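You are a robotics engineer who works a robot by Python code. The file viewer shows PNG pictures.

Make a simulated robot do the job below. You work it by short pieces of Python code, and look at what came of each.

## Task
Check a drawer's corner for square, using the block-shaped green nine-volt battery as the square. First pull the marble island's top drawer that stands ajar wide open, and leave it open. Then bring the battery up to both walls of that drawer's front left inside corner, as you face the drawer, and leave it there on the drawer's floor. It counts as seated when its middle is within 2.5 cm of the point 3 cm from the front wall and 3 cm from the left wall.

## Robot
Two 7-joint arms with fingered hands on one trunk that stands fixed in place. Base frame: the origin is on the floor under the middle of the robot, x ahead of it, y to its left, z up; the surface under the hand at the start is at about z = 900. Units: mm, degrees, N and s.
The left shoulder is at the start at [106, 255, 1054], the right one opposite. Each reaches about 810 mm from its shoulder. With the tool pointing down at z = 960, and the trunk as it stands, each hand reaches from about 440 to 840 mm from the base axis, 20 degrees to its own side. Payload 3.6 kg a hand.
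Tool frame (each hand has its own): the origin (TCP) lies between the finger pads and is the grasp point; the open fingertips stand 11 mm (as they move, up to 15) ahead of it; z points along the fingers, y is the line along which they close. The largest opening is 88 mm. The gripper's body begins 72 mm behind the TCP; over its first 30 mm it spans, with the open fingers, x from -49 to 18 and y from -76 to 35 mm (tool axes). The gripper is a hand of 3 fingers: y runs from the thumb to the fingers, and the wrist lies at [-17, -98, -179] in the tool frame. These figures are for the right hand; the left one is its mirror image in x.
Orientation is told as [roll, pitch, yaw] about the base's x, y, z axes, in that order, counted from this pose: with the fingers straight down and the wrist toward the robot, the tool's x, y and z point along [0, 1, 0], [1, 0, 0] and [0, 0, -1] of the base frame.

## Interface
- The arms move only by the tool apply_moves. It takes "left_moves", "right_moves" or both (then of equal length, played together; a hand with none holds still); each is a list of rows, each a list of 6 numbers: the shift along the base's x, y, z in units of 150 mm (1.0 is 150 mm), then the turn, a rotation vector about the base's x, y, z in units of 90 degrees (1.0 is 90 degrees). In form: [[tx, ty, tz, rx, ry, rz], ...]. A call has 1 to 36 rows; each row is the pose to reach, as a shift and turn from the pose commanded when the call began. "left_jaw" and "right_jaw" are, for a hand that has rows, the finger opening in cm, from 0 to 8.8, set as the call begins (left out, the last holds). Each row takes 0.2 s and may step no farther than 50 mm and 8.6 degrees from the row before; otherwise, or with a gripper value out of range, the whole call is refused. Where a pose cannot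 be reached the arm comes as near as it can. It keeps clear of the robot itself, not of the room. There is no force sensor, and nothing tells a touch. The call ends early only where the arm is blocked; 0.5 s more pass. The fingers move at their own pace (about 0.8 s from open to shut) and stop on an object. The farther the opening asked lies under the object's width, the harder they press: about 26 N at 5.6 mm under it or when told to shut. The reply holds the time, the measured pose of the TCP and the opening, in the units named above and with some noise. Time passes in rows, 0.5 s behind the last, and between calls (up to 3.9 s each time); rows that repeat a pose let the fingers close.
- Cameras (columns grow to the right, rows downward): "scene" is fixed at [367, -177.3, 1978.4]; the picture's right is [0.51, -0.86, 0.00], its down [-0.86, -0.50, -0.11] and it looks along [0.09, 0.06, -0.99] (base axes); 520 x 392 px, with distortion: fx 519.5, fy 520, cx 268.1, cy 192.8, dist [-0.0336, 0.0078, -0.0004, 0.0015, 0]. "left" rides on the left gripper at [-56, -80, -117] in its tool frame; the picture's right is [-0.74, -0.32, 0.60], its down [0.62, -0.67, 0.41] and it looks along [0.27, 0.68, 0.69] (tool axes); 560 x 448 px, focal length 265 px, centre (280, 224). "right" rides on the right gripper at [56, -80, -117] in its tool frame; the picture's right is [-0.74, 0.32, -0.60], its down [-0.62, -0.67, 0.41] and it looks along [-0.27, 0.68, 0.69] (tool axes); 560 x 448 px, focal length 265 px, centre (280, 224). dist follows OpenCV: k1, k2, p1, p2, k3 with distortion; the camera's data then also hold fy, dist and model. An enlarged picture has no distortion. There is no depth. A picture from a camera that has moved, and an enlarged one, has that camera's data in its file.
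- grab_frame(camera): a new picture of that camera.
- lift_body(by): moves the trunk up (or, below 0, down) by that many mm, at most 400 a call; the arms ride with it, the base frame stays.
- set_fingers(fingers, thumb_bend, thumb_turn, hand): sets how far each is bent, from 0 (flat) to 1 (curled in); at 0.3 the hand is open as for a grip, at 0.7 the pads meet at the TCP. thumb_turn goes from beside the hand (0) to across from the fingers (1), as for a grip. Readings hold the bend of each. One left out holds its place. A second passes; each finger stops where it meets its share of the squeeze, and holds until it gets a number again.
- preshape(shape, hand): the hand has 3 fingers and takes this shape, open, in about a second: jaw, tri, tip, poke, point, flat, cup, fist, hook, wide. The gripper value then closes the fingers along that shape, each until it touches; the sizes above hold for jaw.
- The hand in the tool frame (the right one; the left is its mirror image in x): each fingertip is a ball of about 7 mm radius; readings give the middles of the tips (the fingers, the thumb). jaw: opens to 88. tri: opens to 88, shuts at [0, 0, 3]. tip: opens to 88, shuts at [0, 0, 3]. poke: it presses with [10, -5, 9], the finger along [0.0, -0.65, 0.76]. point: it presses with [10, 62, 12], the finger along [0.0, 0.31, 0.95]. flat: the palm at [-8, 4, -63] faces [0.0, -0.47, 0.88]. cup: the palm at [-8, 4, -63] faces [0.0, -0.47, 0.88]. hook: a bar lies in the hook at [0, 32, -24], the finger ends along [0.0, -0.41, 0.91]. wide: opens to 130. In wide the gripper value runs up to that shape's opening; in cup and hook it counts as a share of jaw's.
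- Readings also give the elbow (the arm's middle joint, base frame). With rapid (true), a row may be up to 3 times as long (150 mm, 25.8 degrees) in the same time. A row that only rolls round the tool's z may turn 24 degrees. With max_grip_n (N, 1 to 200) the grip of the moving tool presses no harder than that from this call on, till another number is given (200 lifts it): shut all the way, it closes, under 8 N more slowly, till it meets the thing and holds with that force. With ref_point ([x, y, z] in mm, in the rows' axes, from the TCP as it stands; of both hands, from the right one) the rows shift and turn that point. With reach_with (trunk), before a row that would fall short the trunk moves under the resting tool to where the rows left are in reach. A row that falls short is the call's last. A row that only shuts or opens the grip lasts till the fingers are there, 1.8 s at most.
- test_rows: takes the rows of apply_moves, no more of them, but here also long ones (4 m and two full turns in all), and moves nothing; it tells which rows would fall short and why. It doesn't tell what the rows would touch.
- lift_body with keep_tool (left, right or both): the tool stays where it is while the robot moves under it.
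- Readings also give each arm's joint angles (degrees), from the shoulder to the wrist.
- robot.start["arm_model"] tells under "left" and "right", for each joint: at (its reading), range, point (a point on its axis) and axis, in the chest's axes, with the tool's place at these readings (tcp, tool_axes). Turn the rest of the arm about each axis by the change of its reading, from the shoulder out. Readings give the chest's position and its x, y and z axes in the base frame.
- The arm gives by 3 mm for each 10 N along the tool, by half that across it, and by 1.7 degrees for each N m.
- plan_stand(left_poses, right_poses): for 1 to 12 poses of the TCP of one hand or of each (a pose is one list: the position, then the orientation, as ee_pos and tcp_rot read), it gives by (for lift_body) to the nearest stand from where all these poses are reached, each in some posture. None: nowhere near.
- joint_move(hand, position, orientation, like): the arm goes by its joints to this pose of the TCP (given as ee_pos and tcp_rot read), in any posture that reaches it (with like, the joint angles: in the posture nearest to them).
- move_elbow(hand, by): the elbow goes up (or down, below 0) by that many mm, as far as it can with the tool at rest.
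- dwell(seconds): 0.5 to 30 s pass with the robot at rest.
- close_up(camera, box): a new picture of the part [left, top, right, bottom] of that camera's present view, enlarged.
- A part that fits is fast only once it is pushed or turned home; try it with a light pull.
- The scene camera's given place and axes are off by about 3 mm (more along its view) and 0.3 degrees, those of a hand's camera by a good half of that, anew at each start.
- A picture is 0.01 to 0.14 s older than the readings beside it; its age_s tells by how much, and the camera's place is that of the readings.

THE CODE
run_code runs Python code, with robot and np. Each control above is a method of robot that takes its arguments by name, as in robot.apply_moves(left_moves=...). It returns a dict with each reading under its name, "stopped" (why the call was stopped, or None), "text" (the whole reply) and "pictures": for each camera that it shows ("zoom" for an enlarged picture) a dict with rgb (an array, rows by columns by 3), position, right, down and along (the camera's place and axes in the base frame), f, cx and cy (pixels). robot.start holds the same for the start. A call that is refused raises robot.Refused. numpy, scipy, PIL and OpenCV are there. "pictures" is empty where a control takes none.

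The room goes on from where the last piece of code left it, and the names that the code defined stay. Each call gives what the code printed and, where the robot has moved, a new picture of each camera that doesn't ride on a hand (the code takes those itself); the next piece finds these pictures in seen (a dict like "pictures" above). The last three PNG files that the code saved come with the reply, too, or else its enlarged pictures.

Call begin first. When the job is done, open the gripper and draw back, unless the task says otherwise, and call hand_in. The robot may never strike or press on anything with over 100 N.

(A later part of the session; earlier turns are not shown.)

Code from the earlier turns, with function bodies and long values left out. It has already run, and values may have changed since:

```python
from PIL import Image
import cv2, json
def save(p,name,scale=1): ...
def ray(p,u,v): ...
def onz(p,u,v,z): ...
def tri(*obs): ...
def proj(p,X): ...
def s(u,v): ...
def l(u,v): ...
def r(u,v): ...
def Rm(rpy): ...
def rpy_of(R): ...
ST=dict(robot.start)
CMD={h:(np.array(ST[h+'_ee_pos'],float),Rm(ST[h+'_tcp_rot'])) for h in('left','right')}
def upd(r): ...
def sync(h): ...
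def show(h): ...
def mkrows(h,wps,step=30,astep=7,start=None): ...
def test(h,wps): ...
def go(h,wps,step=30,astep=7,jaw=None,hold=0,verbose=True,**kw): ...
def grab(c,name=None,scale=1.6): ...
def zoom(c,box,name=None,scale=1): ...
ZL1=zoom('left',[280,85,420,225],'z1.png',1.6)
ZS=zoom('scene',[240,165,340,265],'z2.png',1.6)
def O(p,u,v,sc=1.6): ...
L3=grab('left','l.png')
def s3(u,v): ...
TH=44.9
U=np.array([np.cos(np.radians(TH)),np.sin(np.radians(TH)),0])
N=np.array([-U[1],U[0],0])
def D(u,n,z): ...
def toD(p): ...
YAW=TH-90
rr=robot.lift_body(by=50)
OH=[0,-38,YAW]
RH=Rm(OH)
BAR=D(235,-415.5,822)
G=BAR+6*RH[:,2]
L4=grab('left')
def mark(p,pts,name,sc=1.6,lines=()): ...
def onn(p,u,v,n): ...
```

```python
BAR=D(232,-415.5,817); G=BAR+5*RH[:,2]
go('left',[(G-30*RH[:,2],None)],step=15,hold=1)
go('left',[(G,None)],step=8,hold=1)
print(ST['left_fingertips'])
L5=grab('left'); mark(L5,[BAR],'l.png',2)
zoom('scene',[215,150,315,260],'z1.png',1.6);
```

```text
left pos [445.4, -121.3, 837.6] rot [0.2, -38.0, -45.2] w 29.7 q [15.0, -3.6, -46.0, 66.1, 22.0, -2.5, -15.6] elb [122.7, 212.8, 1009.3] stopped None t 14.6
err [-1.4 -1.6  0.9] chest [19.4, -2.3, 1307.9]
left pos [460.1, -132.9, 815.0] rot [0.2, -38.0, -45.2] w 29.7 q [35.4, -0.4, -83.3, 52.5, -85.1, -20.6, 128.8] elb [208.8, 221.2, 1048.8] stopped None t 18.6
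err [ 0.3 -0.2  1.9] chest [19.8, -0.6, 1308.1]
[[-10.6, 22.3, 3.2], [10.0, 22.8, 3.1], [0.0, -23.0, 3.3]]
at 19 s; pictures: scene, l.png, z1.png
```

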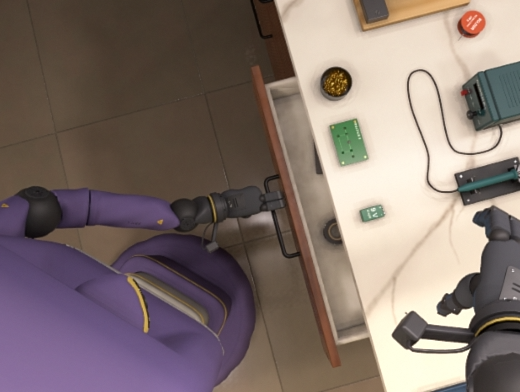

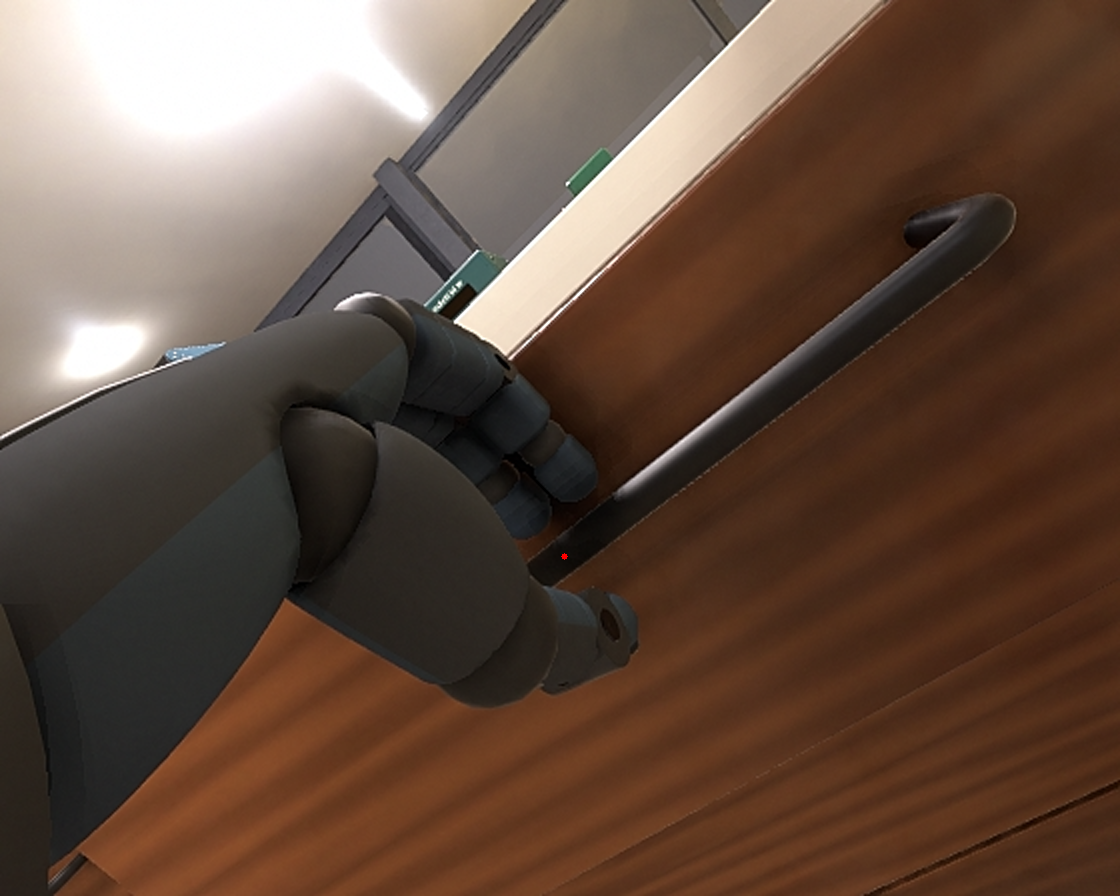

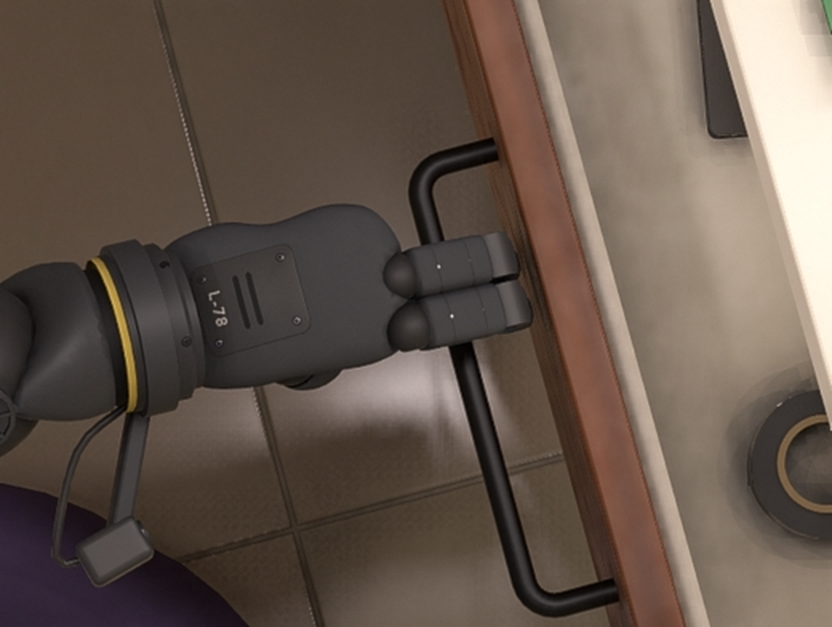

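```python
go('left',[(G,None)],jaw=0,hold=4)
print(ST['left_fingertips'],ST['left_bend'])
test('left',[(G+t*N,None) for t in (50,100,150,200,250,300)])
go('left',[(G+5*N,None),(G+30*N,None)],step=5,hold=1)
print(ST['left_fingertips'],ST['left_bend'])
L5=grab('left'); mark(L5,[BAR+30*N],'l.png',1.6)
```

```text
left pos [459.6, -133.2, 811.7] rot [0.3, -37.8, -45.2] w 2.3 q [35.4, -0.5, -83.5, 52.1, -85.5, -20.7, 129.3] elb [208.8, 221.2, 1048.8] stopped None t 20.9
err [-0.2 -0.5 -1.4] chest [19.8, -2.5, 1308.0]
[[-9.9, 7.1, 3.1], [10.4, 6.9, 2.7], [0.0, -9.4, 2.4]] [0.7, 0.67, 1.0]
every row is in reach
left fingertips at the last pose, as now bent (base frame): [[245.0, 67.0, 816.0], [259.0, 81.0, 816.0], [242.0, 84.0, 807.0]]
left pos [438.3, -111.5, 812.6] rot [0.3, -37.9, -45.0] w 2.3 q [31.9, 5.3, -81.6, 61.7, -80.0, -21.2, 120.0] elb [195.9, 256.2, 1036.7] stopped None t 22.7
err [-0.3 -0.  -0.5] chest [19.6, -2.2, 1308.0]
[[-9.9, 7.1, 3.1], [10.4, 6.9, 2.7], [-0.2, -8.7, 2.0]] [0.7, 0.67, 1.0]
at 23 s; pictures: scene, l.png
```

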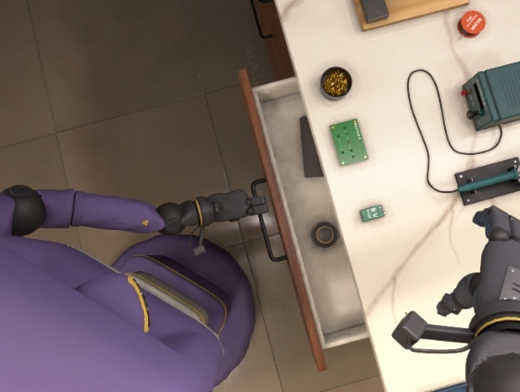

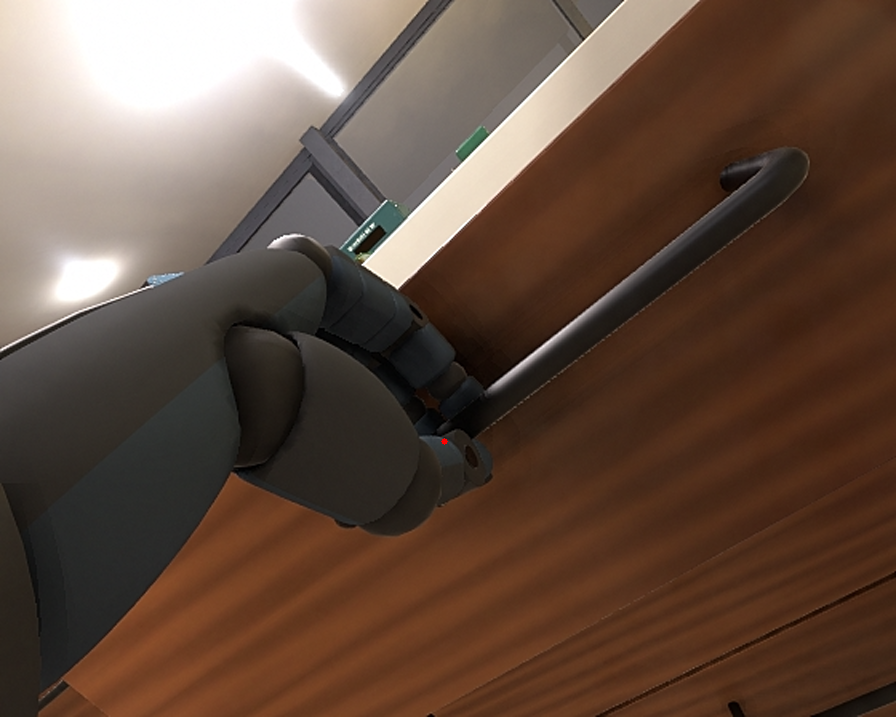

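```python
T=30
def pull(to,d=12):
    global T
    while T<to:
        T=min(to,T+d)
        r=go('left',[(G+T*N,None)],step=4,verbose=False)
        e=np.array(ST['left_ee_pos'])-CMD['left'][0]
        print(T,toD(e),ST['left_width'],ST['left_tcp_rot'],ST['left_joint angles'],ST['chest position'])
        if r['stopped'] or e@N<-2.5 or ST['left_width']>6 or np.linalg.norm(e)>5: print('halt');break
pull(150)
L5=grab('left'); mark(L5,[BAR+T*N],'l.png',1.6)
```

```text
42 [ 0.7 -0.6 -1.6] 2.3 [0.3, -38.0, -45.1] [30.8, 7.4, -81.4, 64.8, -79.1, -21.6, 118.2] [19.6, -2.3, 1308.1]
54 [ 0.2 -0.4 -2. ] 2.3 [0.2, -37.9, -45.1] [29.6, 9.6, -81.2, 68.0, -77.7, -22.2, 115.9] [19.6, -2.1, 1308.0]
66 [ 0.3 -0.4 -1.4] 1.7 [0.3, -37.8, -45.1] [29.6, 11.6, -82.7, 70.9, -75.7, -23.7, 114.6] [19.9, -2.1, 1308.0]
78 [-0.6  0.4 -0.7] 1.8 [0.3, -37.8, -45.1] [28.5, 13.7, -82.7, 73.7, -75.1, -24.2, 113.2] [19.4, -0.5, 1307.8]
90 [-0.9 -0.5 -2. ] 1.7 [0.3, -37.8, -45.1] [27.6, 15.5, -82.8, 76.1, -74.9, -24.8, 112.3] [19.4, -0.6, 1307.7]
102 [ 0.5  0.9 -2.2] 1.7 [0.3, -37.8, -45.1] [26.5, 17.4, -82.8, 78.6, -74.9, -25.4, 111.6] [19.4, -0.3, 1307.8]
114 [ 0.2 -0.1 -0.8] 1.6 [0.4, -37.9, -45.1] [25.6, 19.2, -82.8, 80.7, -75.2, -25.8, 111.2] [19.4, -0.4, 1307.8]
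126 [ 0.4 -1.  -1.4] 1.6 [0.3, -38.0, -45.1] [24.6, 20.9, -82.8, 82.6, -76.0, -26.3, 111.4] [19.0, -0.3, 1307.8]
138 [ 0.2 -1.6 -0.8] 1.3 [0.4, -38.0, -45.1] [23.7, 22.4, -82.9, 84.5, -76.5, -26.9, 111.2] [19.2, -0.2, 1307.8]
150 [-0.9 -0.6 -2.7] 1.3 [0.3, -37.9, -45.0] [22.7, 24.4, -82.9, 86.6, -77.0, -27.3, 111.1] [19.2, -0.3, 1307.8]
at 34 s; pictures: scene, l.png
```

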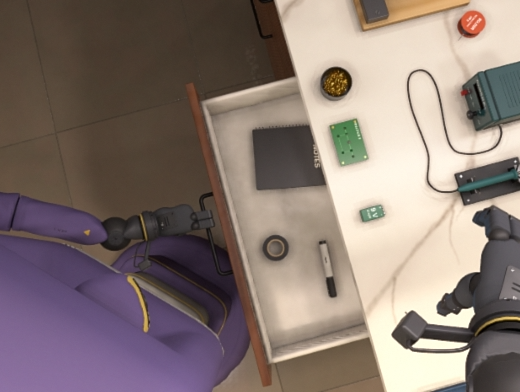

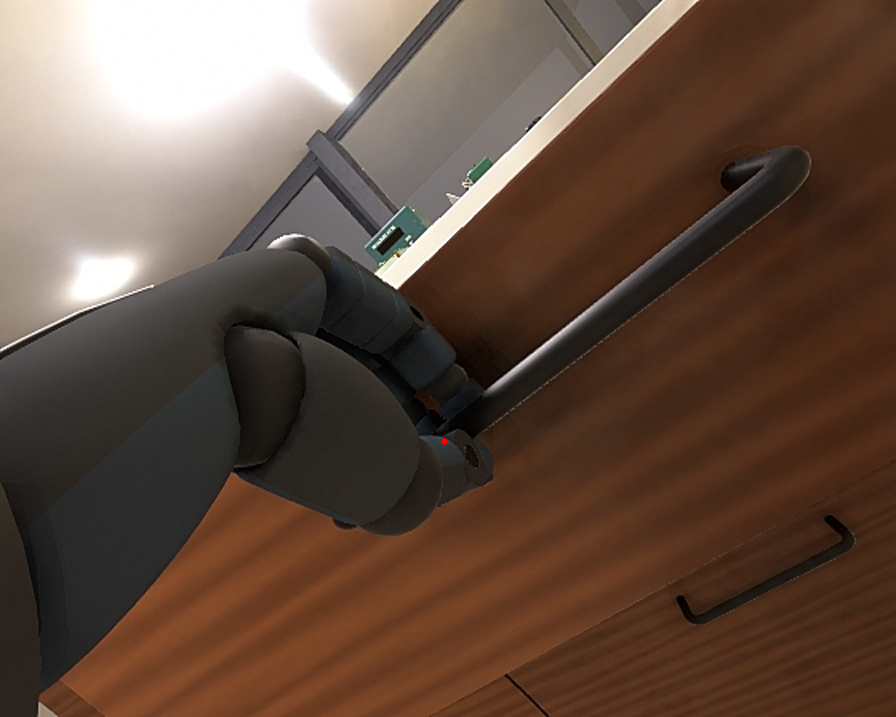

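```python
pull(200,10)
zoom('scene',[80,180,280,380],'z1.png',1.8);
```

```text
160 [ 0.4  0.3 -2.1] 1.2 [0.2, -37.9, -45.0] [22.9, 26.0, -84.5, 88.3, -77.2, -28.8, 111.9] [19.3, -0.2, 1307.6]
170 [-0.1  0.4 -1. ] 1.2 [0.2, -37.9, -45.0] [22.2, 27.4, -84.6, 89.6, -78.0, -29.2, 112.2] [19.1, -0.2, 1307.6]
180 [-0.4  1.7 -1.6] 1.2 [0.3, -37.9, -45.0] [21.3, 28.8, -84.7, 90.9, -79.0, -29.6, 112.5] [19.1, 0.0, 1307.6]
190 [-0.5  0.3 -1.4] 1.2 [0.3, -37.9, -45.0] [20.5, 30.2, -84.9, 92.2, -79.9, -30.1, 113.0] [19.1, 0.0, 1307.6]
200 [-0.4 -1.1 -1.1] 1.1 [0.2, -37.9, -45.0] [19.8, 31.4, -85.0, 93.3, -81.0, -30.5, 113.8] [19.0, -0.1, 1307.6]
at 38 s; pictures: scene, z1.png
```

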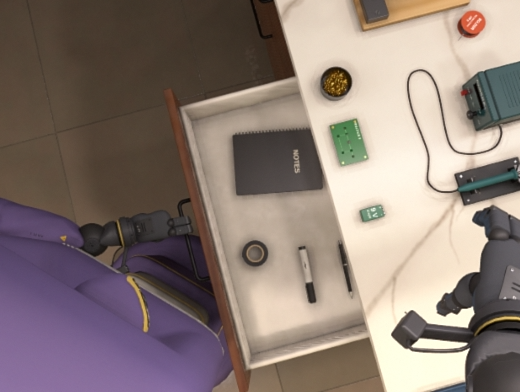

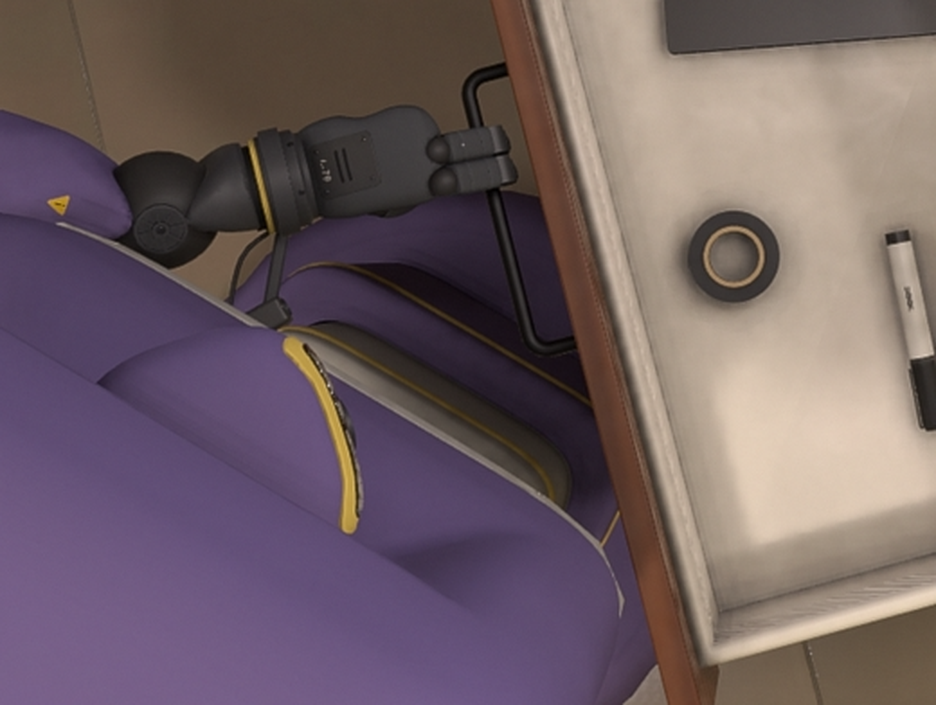

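```python
print('front bottom',toD(onn(*O(L3,541,683),-450)),toD(onn(*O(L3,514,283),-450)))
S6=grab('scene'); ZS6=zoom('scene',[80,180,280,380])
# yellow lines of the column, seen from L3 (trunk +200): intersect with candidate front planes x
def onx(p,u,v,x):
    o,d=ray(p,u,v); return (o+d*(x-o[0])/d[0]).round()
for nm,pts in dict(low=[(700,373),(760,402),(830,433)],grey=[(705,326),(770,355),(840,376)],inner=[(720,268),(780,290),(840,304)]).items():
    for x in (110,130,150): print(nm,x,[onx(*O(L3,*q),x) for q in pts])
for z in (550,620,690):
    print('grey',z,[onz(*O(ZS6,*q,1.8),z).round() for q in [(350,350),(450,410),(520,452),(548,485)]], 'outer',[toD(onz(*O(ZS6,*q,1.8),z)) for q in [(565,468),(571,490)]])
for z in (400,437,470):
    print('low',z,[onz(*O(ZS6,*q,1.8),z).round() for q in [(400,288),(500,350),(590,405)]])
mark(L3,[],'l.png',2)
```

```text
front bottom [ 529.4 -450.   700.3] [-130.2 -450.   702.4]
low 110 [array([ 110., -179.,  250.]), array([110., -48., 234.]), array([110.,  79., 236.])]
low 130 [array([ 130., -153.,  320.]), array([130., -31., 305.]), array([130.,  88., 307.])]
low 150 [array([ 150., -127.,  390.]), array([150., -13., 376.]), array([150.,  97., 378.])]
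grey 110 [array([ 110., -113.,  539.]), array([110.,  -8., 516.]), array([110.,  87., 534.])]
grey 130 [array([130., -92., 590.]), array([130.,   7., 568.]), array([130.,  95., 585.])]
grey 150 [array([150., -70., 641.]), array([150.,  21., 621.]), array([150., 104., 636.])]
inner 110 [array([110., -53., 753.]), array([110.,  19., 736.]), array([110.,  81., 740.])]
inner 130 [array([130., -35., 790.]), array([130.,  32., 774.]), array([130.,  90., 778.])]
inner 150 [array([150., -18., 827.]), array([150.,  45., 812.]), array([150.,  99., 816.])]
grey 550 [array([127.,  69., 550.]), array([127., -22., 550.]), array([128., -85., 550.]), array([ 117., -117.,  550.])] outer [array([   9.6, -181.3,  550. ]), array([  -7.7, -181.9,  550. ])]
grey 620 [array([139.,  57., 620.]), array([139., -30., 620.]), array([139., -90., 620.]), array([ 129., -120.,  620.])] outer [array([  15.7, -191.3,  620. ]), array([  -0.8, -191.8,  620. ])]
grey 690 [array([151.,  45., 690.]), array([151., -37., 690.]), array([151., -94., 690.]), array([ 142., -123.,  690.])] outer [array([  21.9, -201.3,  690. ]), array([   6.2, -201.7,  690. ])]
low 400 [array([169.,  86., 400.]), array([167., -16., 400.]), array([ 167., -107.,  400.])]
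low 437 [array([173.,  79., 437.]), array([172., -20., 437.]), array([ 171., -109.,  437.])]
low 470 [array([177.,  74., 470.]), array([176., -23., 470.]), array([ 175., -110.,  470.])]
at 38 s; pictures: l.png
```

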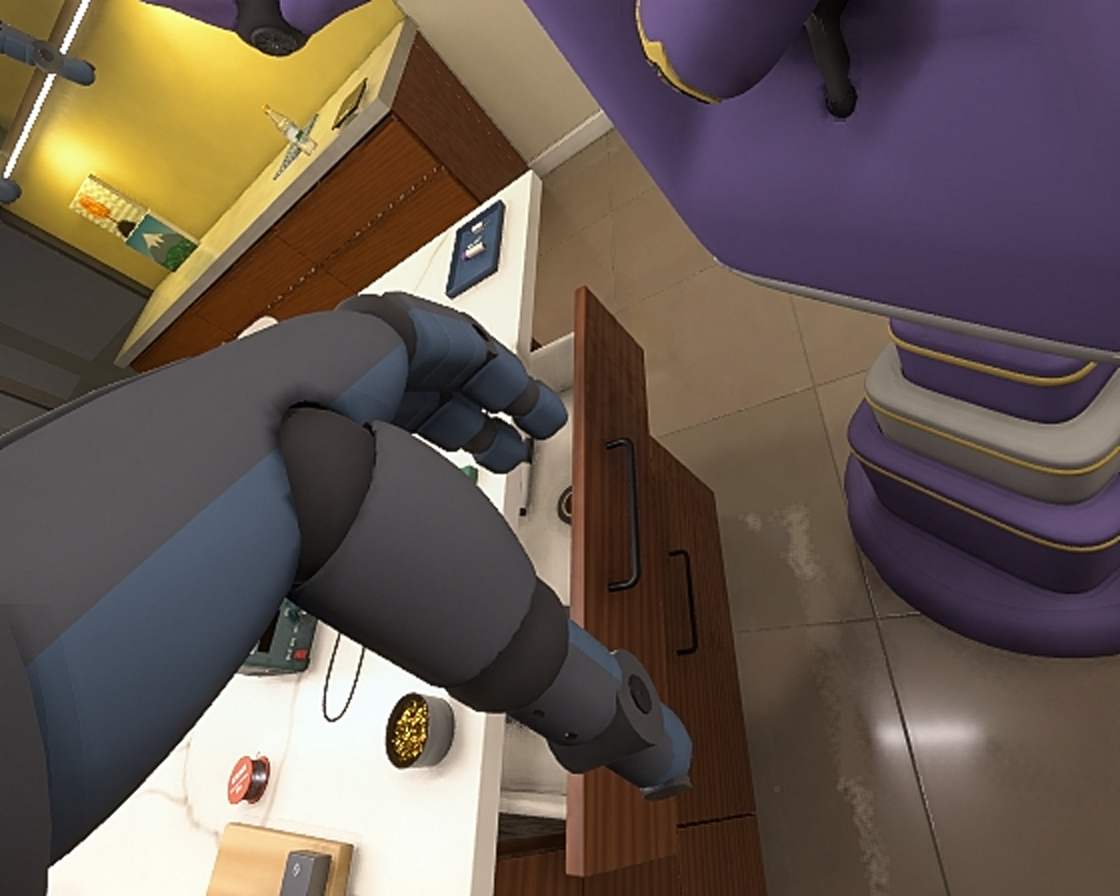

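```python
pull(264,8)
L5=grab('left'); mark(L5,[BAR+T*N],'l.png',1.6)
zoom('scene',[60,180,260,380],'z1.png',1.8);
```

```text
208 [ 0.2  0.6 -1.2] 1.1 [0.3, -38.0, -45.0] [19.3, 32.5, -85.2, 94.1, -82.1, -30.9, 114.5] [19.3, -0.9, 1308.3]
216 [ 0.1 -1.  -2.4] 1.1 [0.3, -38.1, -45.1] [18.7, 33.4, -85.3, 94.9, -83.0, -31.3, 114.9] [19.6, -0.8, 1308.2]
224 [-0.6 -1.5 -1.4] 1.1 [0.2, -38.0, -45.2] [18.1, 34.6, -85.5, 95.9, -83.8, -31.7, 115.4] [19.6, -0.9, 1308.2]
232 [-1.9 -0.3 -1.2] 1.1 [0.2, -37.9, -45.1] [17.5, 35.6, -85.7, 96.6, -84.8, -32.2, 116.2] [19.5, -0.7, 1308.2]
240 [-1.4 -0.8 -2.2] 1.0 [0.2, -38.0, -45.1] [17.0, 36.7, -85.9, 97.3, -85.9, -32.6, 116.9] [19.5, -0.9, 1308.2]
248 [-0.3  1.2 -1.5] 1.0 [0.2, -38.0, -45.1] [16.4, 37.8, -86.2, 98.1, -86.9, -33.2, 117.6] [19.4, -0.8, 1308.2]
256 [ 0.1 -0.1 -0.2] 1.0 [0.2, -37.9, -45.3] [15.9, 38.7, -86.4, 98.8, -87.8, -33.6, 118.1] [19.6, -0.6, 1308.2]
264 [-1.2 -5.  -0.8] 1.1 [0.2, -38.2, -45.0] [15.6, 39.2, -86.6, 98.9, -89.1, -34.2, 119.3] [19.4, -2.2, 1307.9]
halt
at 45 s; pictures: scene, l.png, z1.png
```

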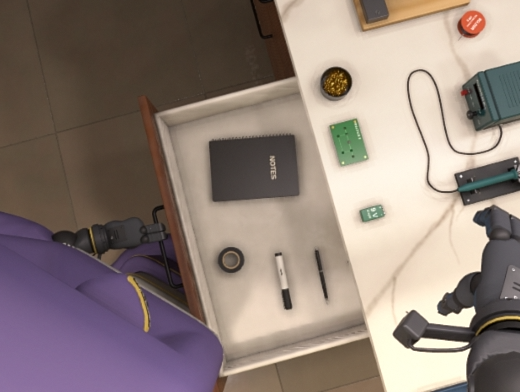

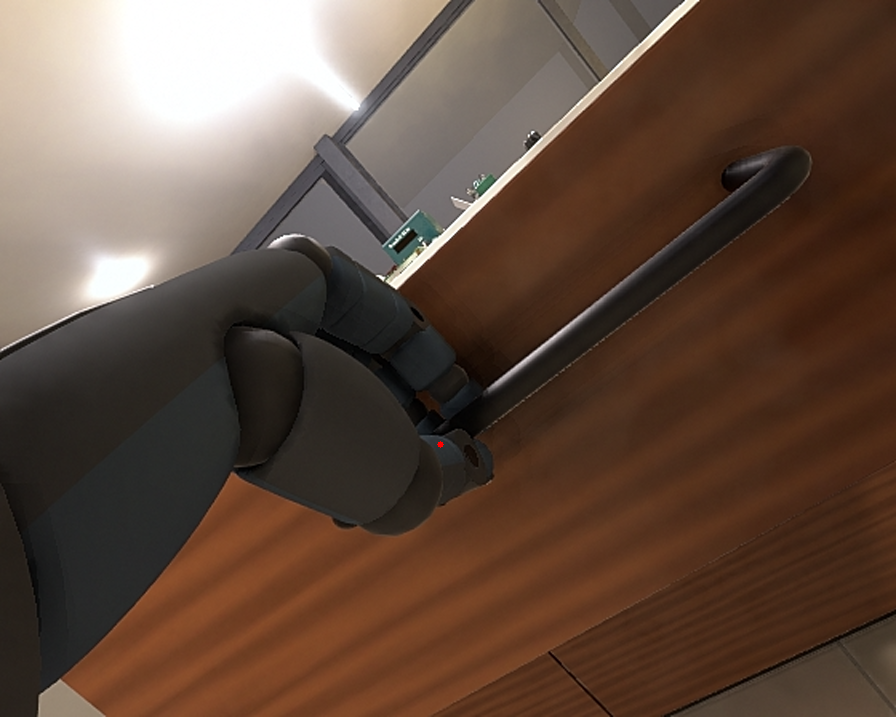

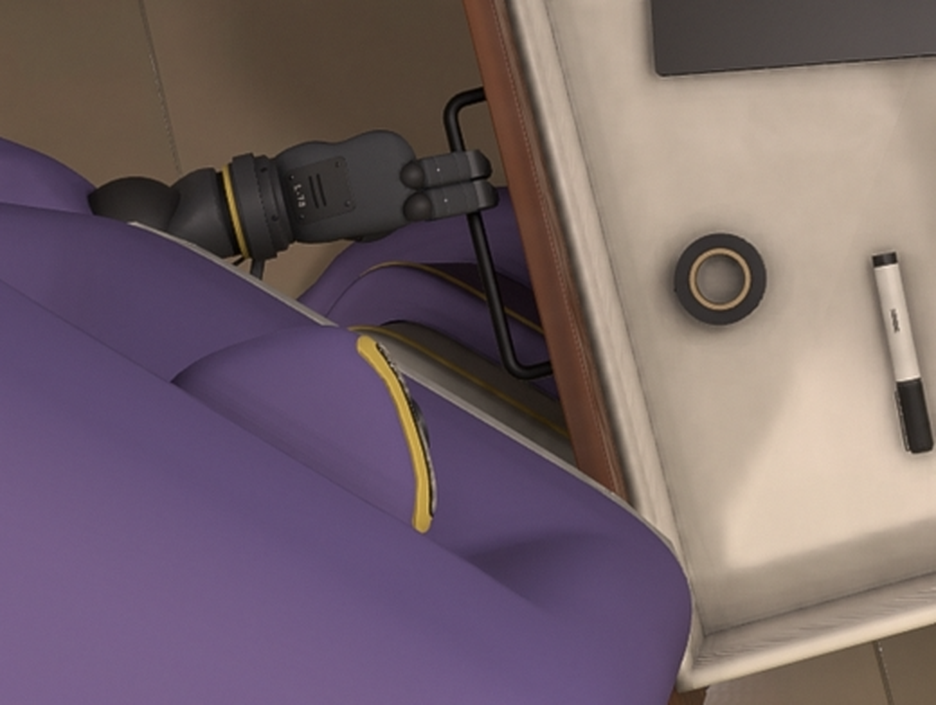

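```python
T=258
go('left',[(G+T*N,None)],step=3,hold=1)
go('left',[(G+T*N,None)],jaw=3.0,hold=3)
P1=G+T*N-35*RH[:,2]
test('left',[(P1,None),(P1+D(120,0,15),None),(P1+D(250,0,30),None)])
```

```text
left pos [276.3, 49.5, 812.1] rot [0.2, -38.1, -45.0] w 1.1 q [15.6, 39.0, -86.4, 98.9, -88.4, -33.9, 118.6] elb [96.1, 428.0, 1054.1] stopped None t 46.0
err [-1.4 -0.5 -1. ] chest [19.8, -0.0, 1307.7]
left pos [276.9, 50.6, 813.9] rot [0.2, -38.1, -45.0] w 30.3 q [15.6, 39.4, -86.3, 99.6, -87.9, -33.7, 118.0] elb [99.7, 430.4, 1054.2] stopped None t 47.8
err [-0.8  0.6  0.8] chest [18.0, 0.4, 1307.5]
every row is in reach
left fingertips at the last pose, as now bent (base frame): [[445.0, 221.0, 883.0], [459.0, 235.0, 883.0], [427.0, 254.0, 856.0]]
at 48 s; pictures: scene
```

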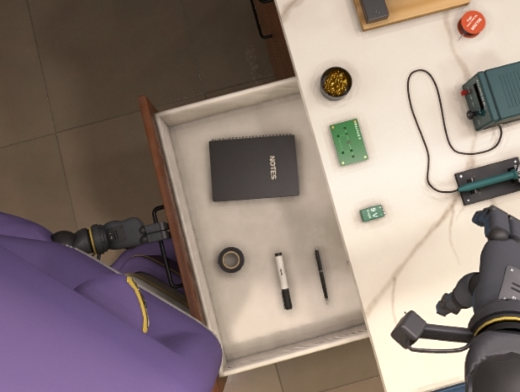

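```python
P1=G+T*N-22*RH[:,2]+12*U
go('left',[(P1,None)],step=6)
go('left',[(P1+D(40,8,3),None),(P1+D(200,20,20),None)],step=15)
PV=D(480,-80,900)
test('left',[(PV,[0,-10,-90]),(PV,[0,-10,-115])])
```

```text
left pos [274.5, 68.9, 831.9] rot [0.3, -38.1, -45.2] w 30.3 q [16.6, 43.9, -87.0, 104.6, -86.1, -34.0, 117.0] elb [98.3, 446.1, 1070.2] stopped None t 49.3
err [-2.1  0.8  1.5] chest [18.2, -0.8, 1307.8]
left pos [403.3, 222.8, 852.0] rot [0.1, -38.0, -45.1] w 30.3 q [38.6, 57.7, -94.2, 91.5, -116.3, -31.0, 170.0] elb [149.3, 503.3, 1153.6] stopped None t 53.1
err [-0.9 -0.6  1.6] chest [18.5, -0.4, 1307.7]
left hand would fall short: row 1, 2, 3, 4 (row 1: joint 3, 7 at its end (1 is at the shoulder); short by 5.0 mm and 3.0 degrees; another posture of the arm reaches the last pose; with reach_with the robot looks for a place from which the rows are in reach)
left fingertips at the last pose, as now bent (base frame): [[377.0, 266.0, 902.0], [395.0, 258.0, 902.0], [405.0, 302.0, 895.0]]
at 53 s; pictures: scene
```

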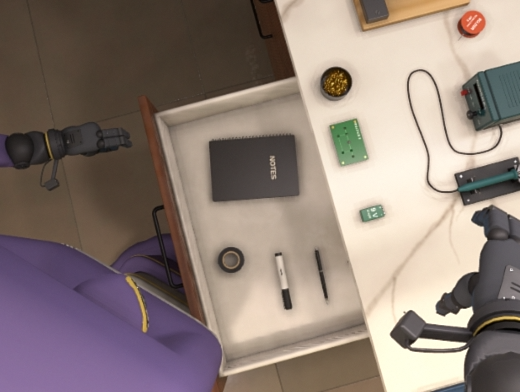

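```python
L6=grab('left','l.png')
p=CMD['left'][0]
test('left',[(p+[0,0,100],None),(p+[0,30,250],None)])
test('left',[(p+[0,0,100],[0,-20,-45]),(p+[0,30,250],[0,0,-45])])
```

```text
every row is in reach
left fingertips at the last pose, as now bent (base frame): [[410.0, 233.0, 1113.0], [424.0, 247.0, 1113.0], [391.0, 266.0, 1086.0]]
every row is in reach
left fingertips at the last pose, as now bent (base frame): [[412.0, 231.0, 1099.0], [426.0, 245.0, 1099.0], [387.0, 270.0, 1100.0]]
at 53 s; pictures: scene, l.png
```

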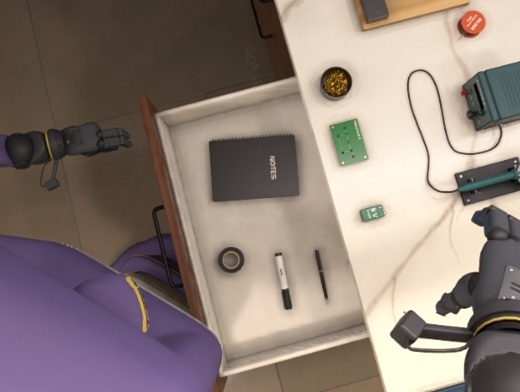

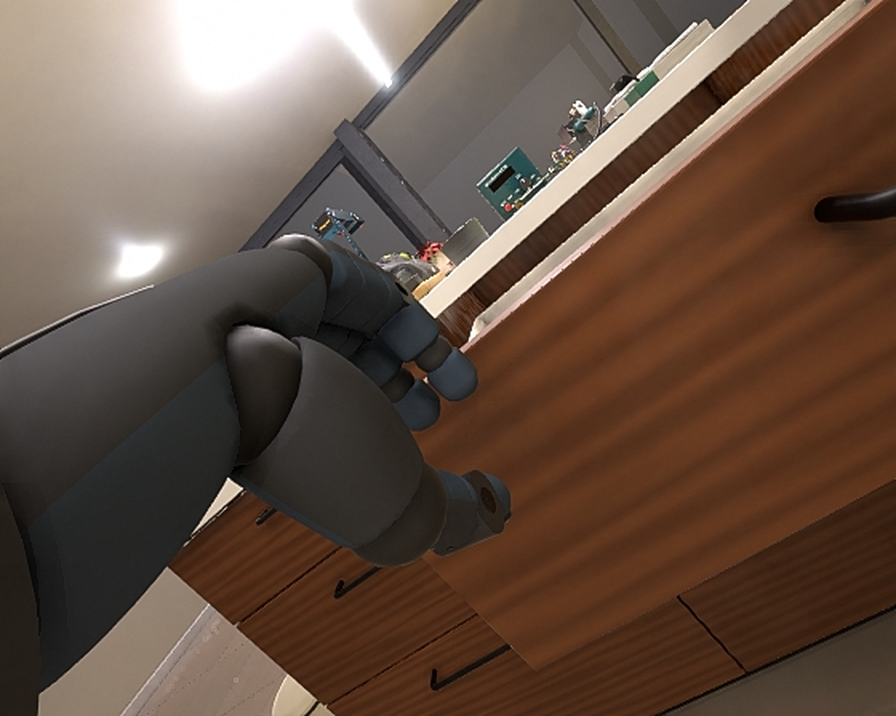

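```python
go('left',[(p+[0,15,100],[0,-20,-45]),(p+[0,30,250],[0,0,-45])],step=25,astep=5)
L7=grab('left','l.png')
```

```text
left pos [403.0, 254.6, 1102.2] rot [-0.1, 0.1, -45.2] w 30.6 q [130.7, 67.4, -140.2, 127.3, 84.4, -34.3, 13.5] elb [154.5, 536.0, 1377.5] stopped None t 56.8
err [-1.2  1.2  1.8] chest [17.6, -0.4, 1308.9]
at 57 s; pictures: scene, l.png
```

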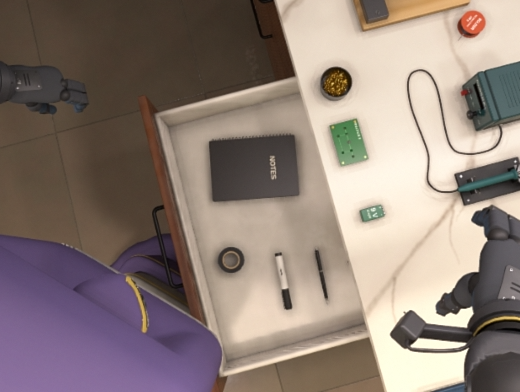

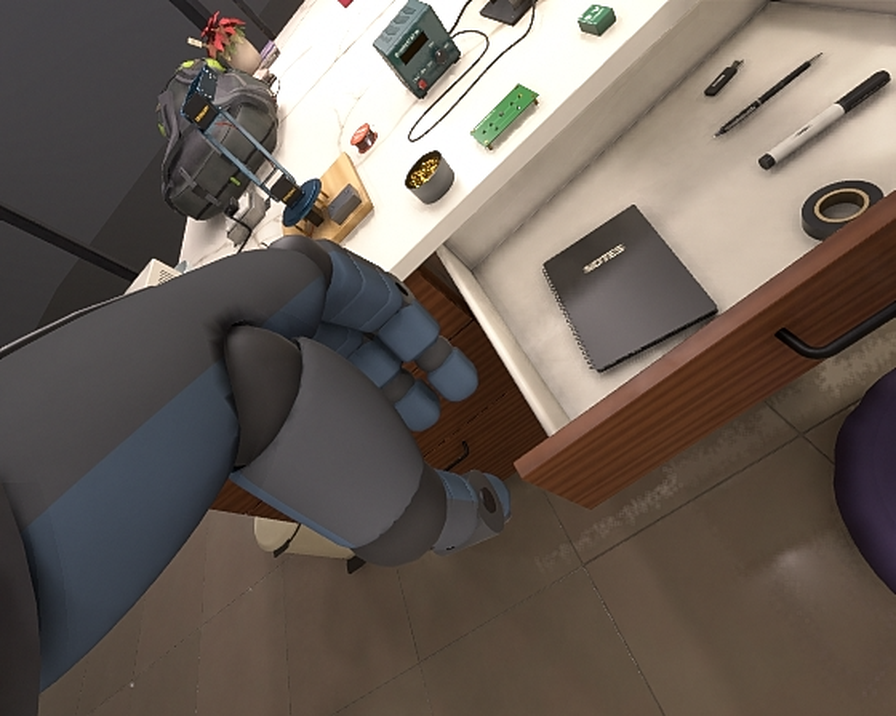

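```python
w=[([480,165,1000],[0,0,-115])]
r=test('left',w)
if 'every row' in r['text']:
    go('left',w,astep=6)
    L8=grab('left','l.png',2)
```

```text
every row is in reach
left fingertips at the last pose, as now bent (base frame): [[461.0, 149.0, 998.0], [479.0, 141.0, 998.0], [489.0, 186.0, 999.0]]
left pos [479.8, 165.7, 1001.9] rot [-0.1, 0.0, -115.3] w 30.6 q [87.7, 33.9, -106.0, 74.8, 130.5, -65.3, -89.2] elb [310.2, 406.1, 1277.3] stopped None t 60.4
err [-0.2  0.7  1.9] chest [20.3, -0.8, 1305.7]
at 60 s; pictures: scene, l.png
```

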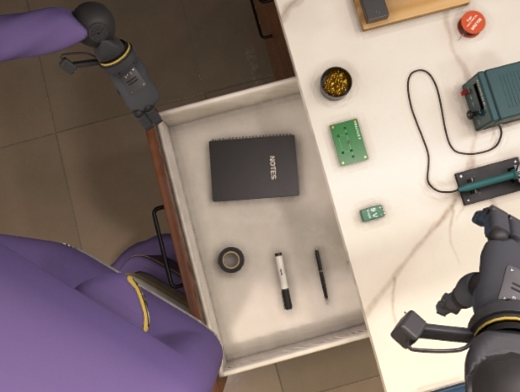

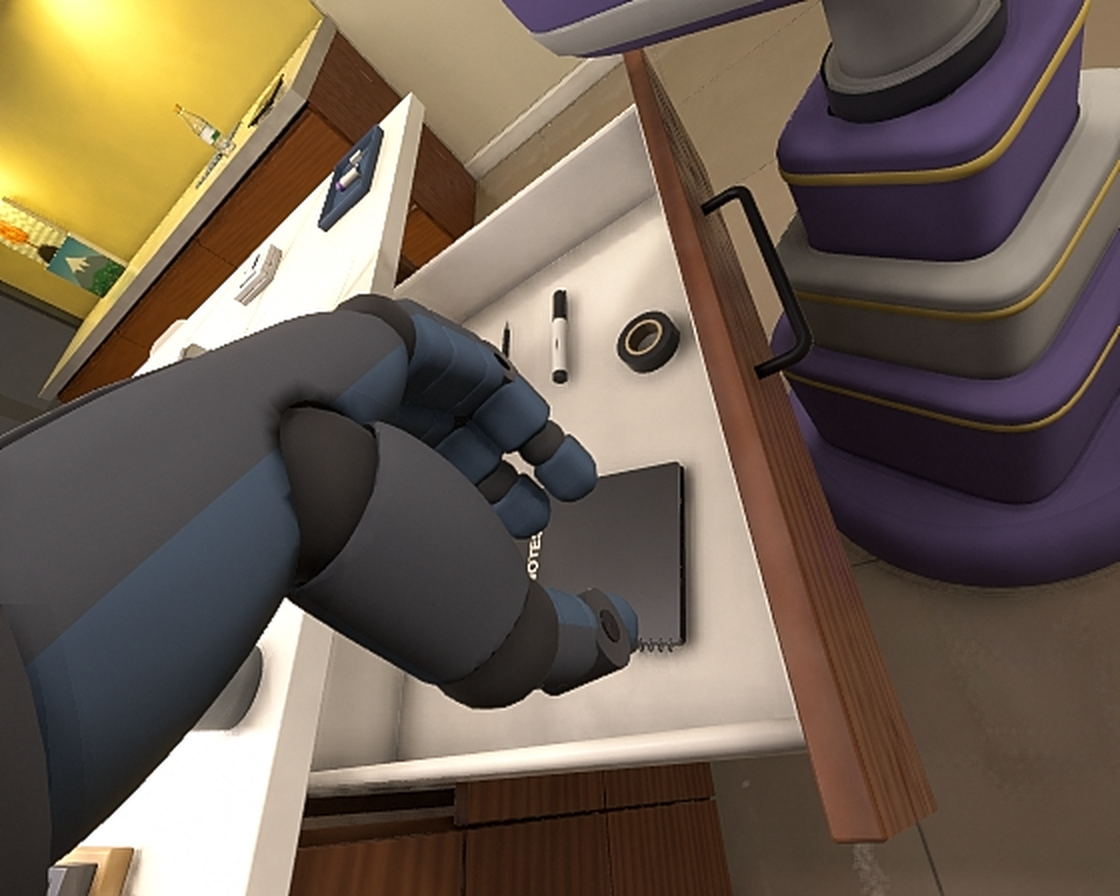

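```python
for x in (150,165,180): print('skirt',x,[onx(*O(L8,*q,2),x) for q in [(600,57),(680,40),(800,2)]])
Za=zoom('scene',[130,85,230,160],'z1.png',2)
Zb=zoom('left',[330,310,480,430],'z2.png',1.8)
for q in [(209,141),(296,135),(299,195),(213,201)]: print('nb',toD(onz(S6,*q,755)))
```

```text
skirt 150 [array([ 150., -148.,  931.]), array([150., -64., 926.]), array([150.,  30., 928.])]
skirt 165 [array([ 165., -128.,  940.]), array([165., -48., 935.]), array([165.,  41., 937.])]
skirt 180 [array([ 180., -109.,  949.]), array([180., -33., 945.]), array([180.,  52., 946.])]
nb [ 420.8 -312.2  755. ]
nb [ 382.7 -517.8  755. ]
nb [ 241.2 -487.7  755. ]
nb [ 278.3 -287.   755. ]
at 60 s; pictures: z1.png, z2.png
```

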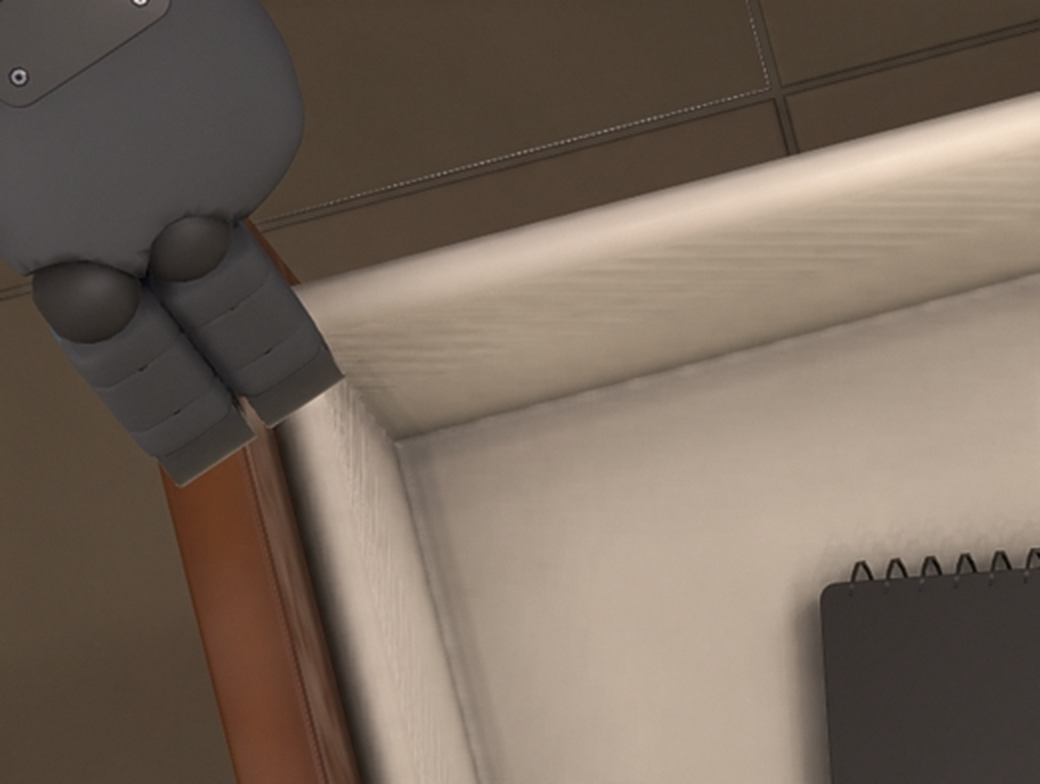

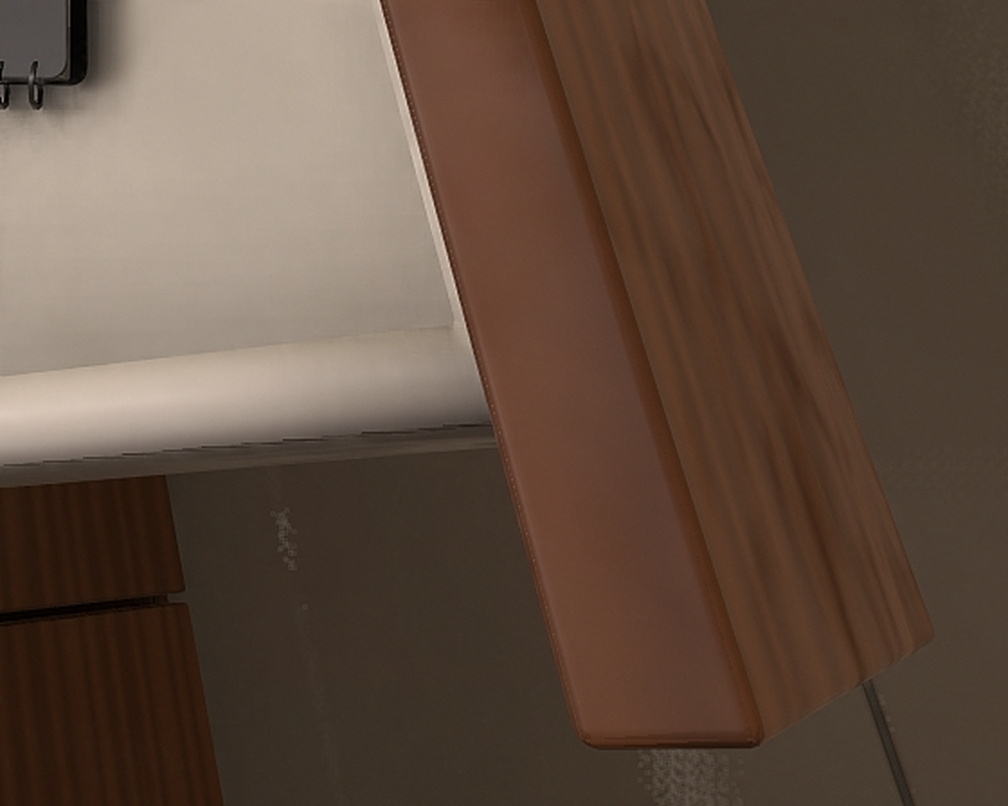

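```python
w=[([440,330,1100],[0,0,-70]),([380,450,1120],[0,0,-45])]
r=test('left',w)
if 'every row' in r['text']: go('left',w,astep=6)
sync('right'); show('right')
YP=TH
print('place tests')
for u,n,o in [(420,-275,[0,0,YP]),(385,-270,[0,0,YP+10]),(350,-270,[0,0,YP+10])]:
    print(u,n,o); test('right',[(D(150,-607,1050),[0,0,YP]),(D(150,-607,912),None),(D(150,-607,1000),None),(D(u,n-30,980),o),(D(u,n,745),None)])
```

```text
every row is in reach
left fingertips at the last pose, as now bent (base frame): [[387.0, 427.0, 1118.0], [402.0, 442.0, 1118.0], [363.0, 466.0, 1119.0]]
left pos [378.8, 450.9, 1120.8] rot [0.2, 0.2, -45.4] w 30.6 q [106.2, 96.1, -103.7, 109.0, 110.3, -60.0, -38.1] elb [32.9, 568.1, 1298.0] stopped None t 64.2
err [-1.2  0.9  0.8] chest [18.8, 1.3, 1306.5]
right pos [455.5, -367.9, 1422.0] rot [0.0, 0.0, 0.0] w 87.4 q [101.3, 52.6, -41.0, 93.3, 73.1, -115.9, 29.5] elb [233.8, -492.7, 1361.9] stopped None t 64.2
place tests
420 -275 [0, 0, 44.9]
right hand would fall short: row 15 (row 15: the arm is stretched; short by 26.0 mm and 0.0 degrees; the last pose is in reach with the trunk moved by -100.0 mm; with reach_with the robot looks for a place from which the rows are in reach)
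right fingertips at the last pose, as now bent (base frame): [[521.0, 144.0, 742.0], [535.0, 130.0, 742.0], [456.0, 65.0, 744.0]]
385 -270 [0, 0, 54.9]
every row is in reach
right fingertips at the last pose, as now bent (base frame): [[485.0, 127.0, 742.0], [501.0, 116.0, 742.0], [434.0, 38.0, 744.0]]
350 -270 [0, 0, 54.9]
every row is in reach
right fingertips at the last pose, as now bent (base frame): [[460.0, 102.0, 742.0], [476.0, 91.0, 742.0], [409.0, 13.0, 744.0]]
at 64 s; pictures: scene
```

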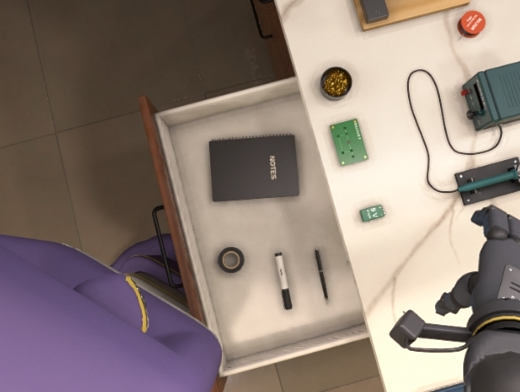

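```python
w=[(D(150,-520,1150),[0,0,30]),(D(300,-380,1000),[0,10,75])]
r=test('right',w)
if 'every row' in r['text']:
    go('right',w,step=35,astep=7,jaw=4.5)
    R9=grab('right','r.png',2)
```

```text
every row is in reach
right fingertips at the last pose, as now bent (base frame): [[484.0, -8.0, 988.0], [503.0, -13.0, 988.0], [468.0, -107.0, 1008.0]]
right pos [481.4, -58.9, 1001.4] rot [-0.2, 10.0, 75.0] w 44.4 q [65.5, 24.3, -71.4, 87.8, 73.1, -69.3, -17.9] elb [306.4, -358.4, 1181.7] stopped None t 68.7
err [ 0.7 -1.5  1.4] chest [19.0, 1.5, 1306.6]
at 69 s; pictures: scene, r.png
```

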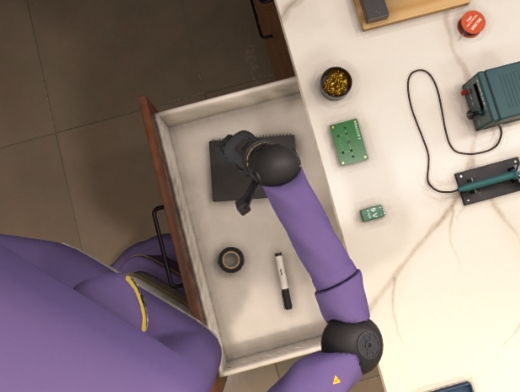

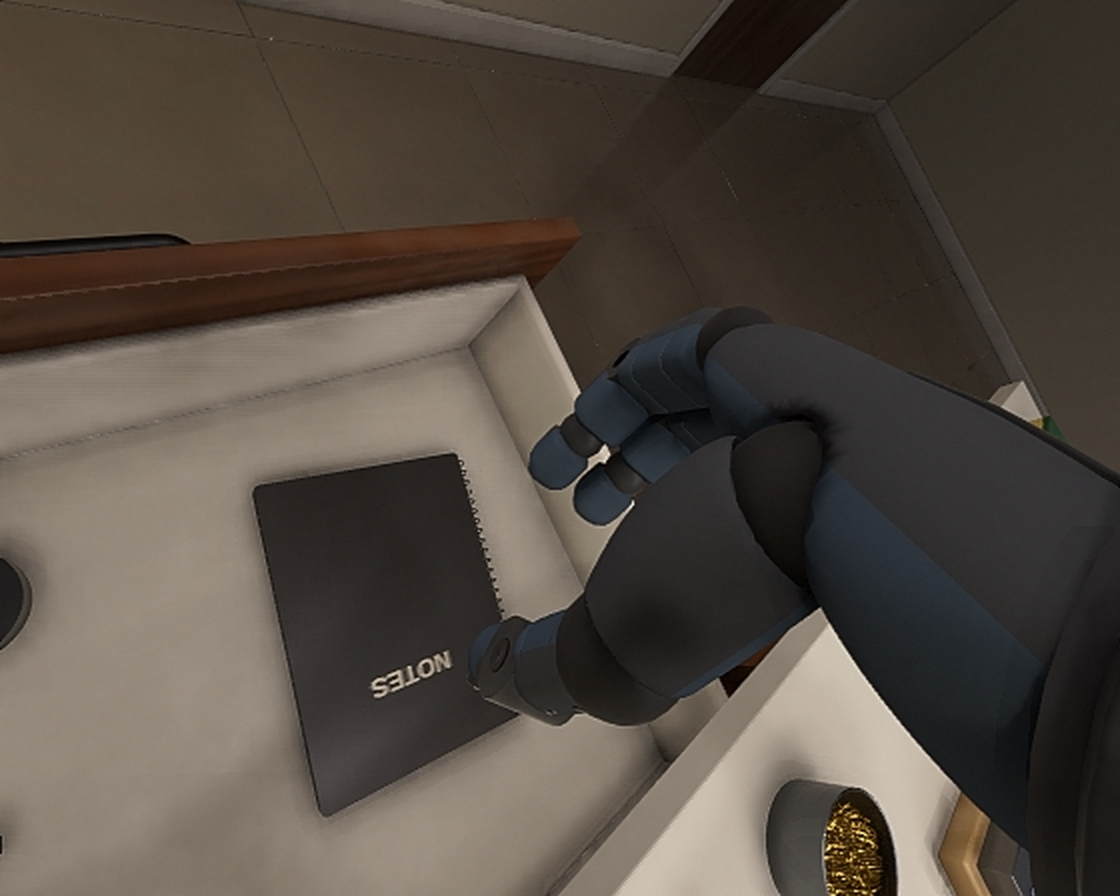

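```python
Zc=zoom('right',[190,110,315,250],'z1.png',1.8)
w=[(D(440,-370,980),[0,15,90])]
r=test('right',w)
if 'every row' in r['text']:
    go('right',w,step=25,astep=6,hold=1)
    R10=grab('right','r.png',2)
    c=proj(R10,D(480,-230,750)); print(c)
    Zd=zoom('right',[c[0]-80,c[1]-70,c[0]+80,c[1]+70],'z2.png',1.8)
```

```text
right hand would fall short: row 2 (row 2: the arm is stretched; short by 18.0 mm and 2.0 degrees; the last pose is in reach with the trunk moved by -100.0 mm; with reach_with the robot looks for a place from which the rows are in reach)
right fingertips at the last pose, as now bent (base frame): [[563.0, 76.0, 969.0], [583.0, 76.0, 969.0], [573.0, 17.0, 986.0]]
at 69 s; pictures: scene, z1.png
```

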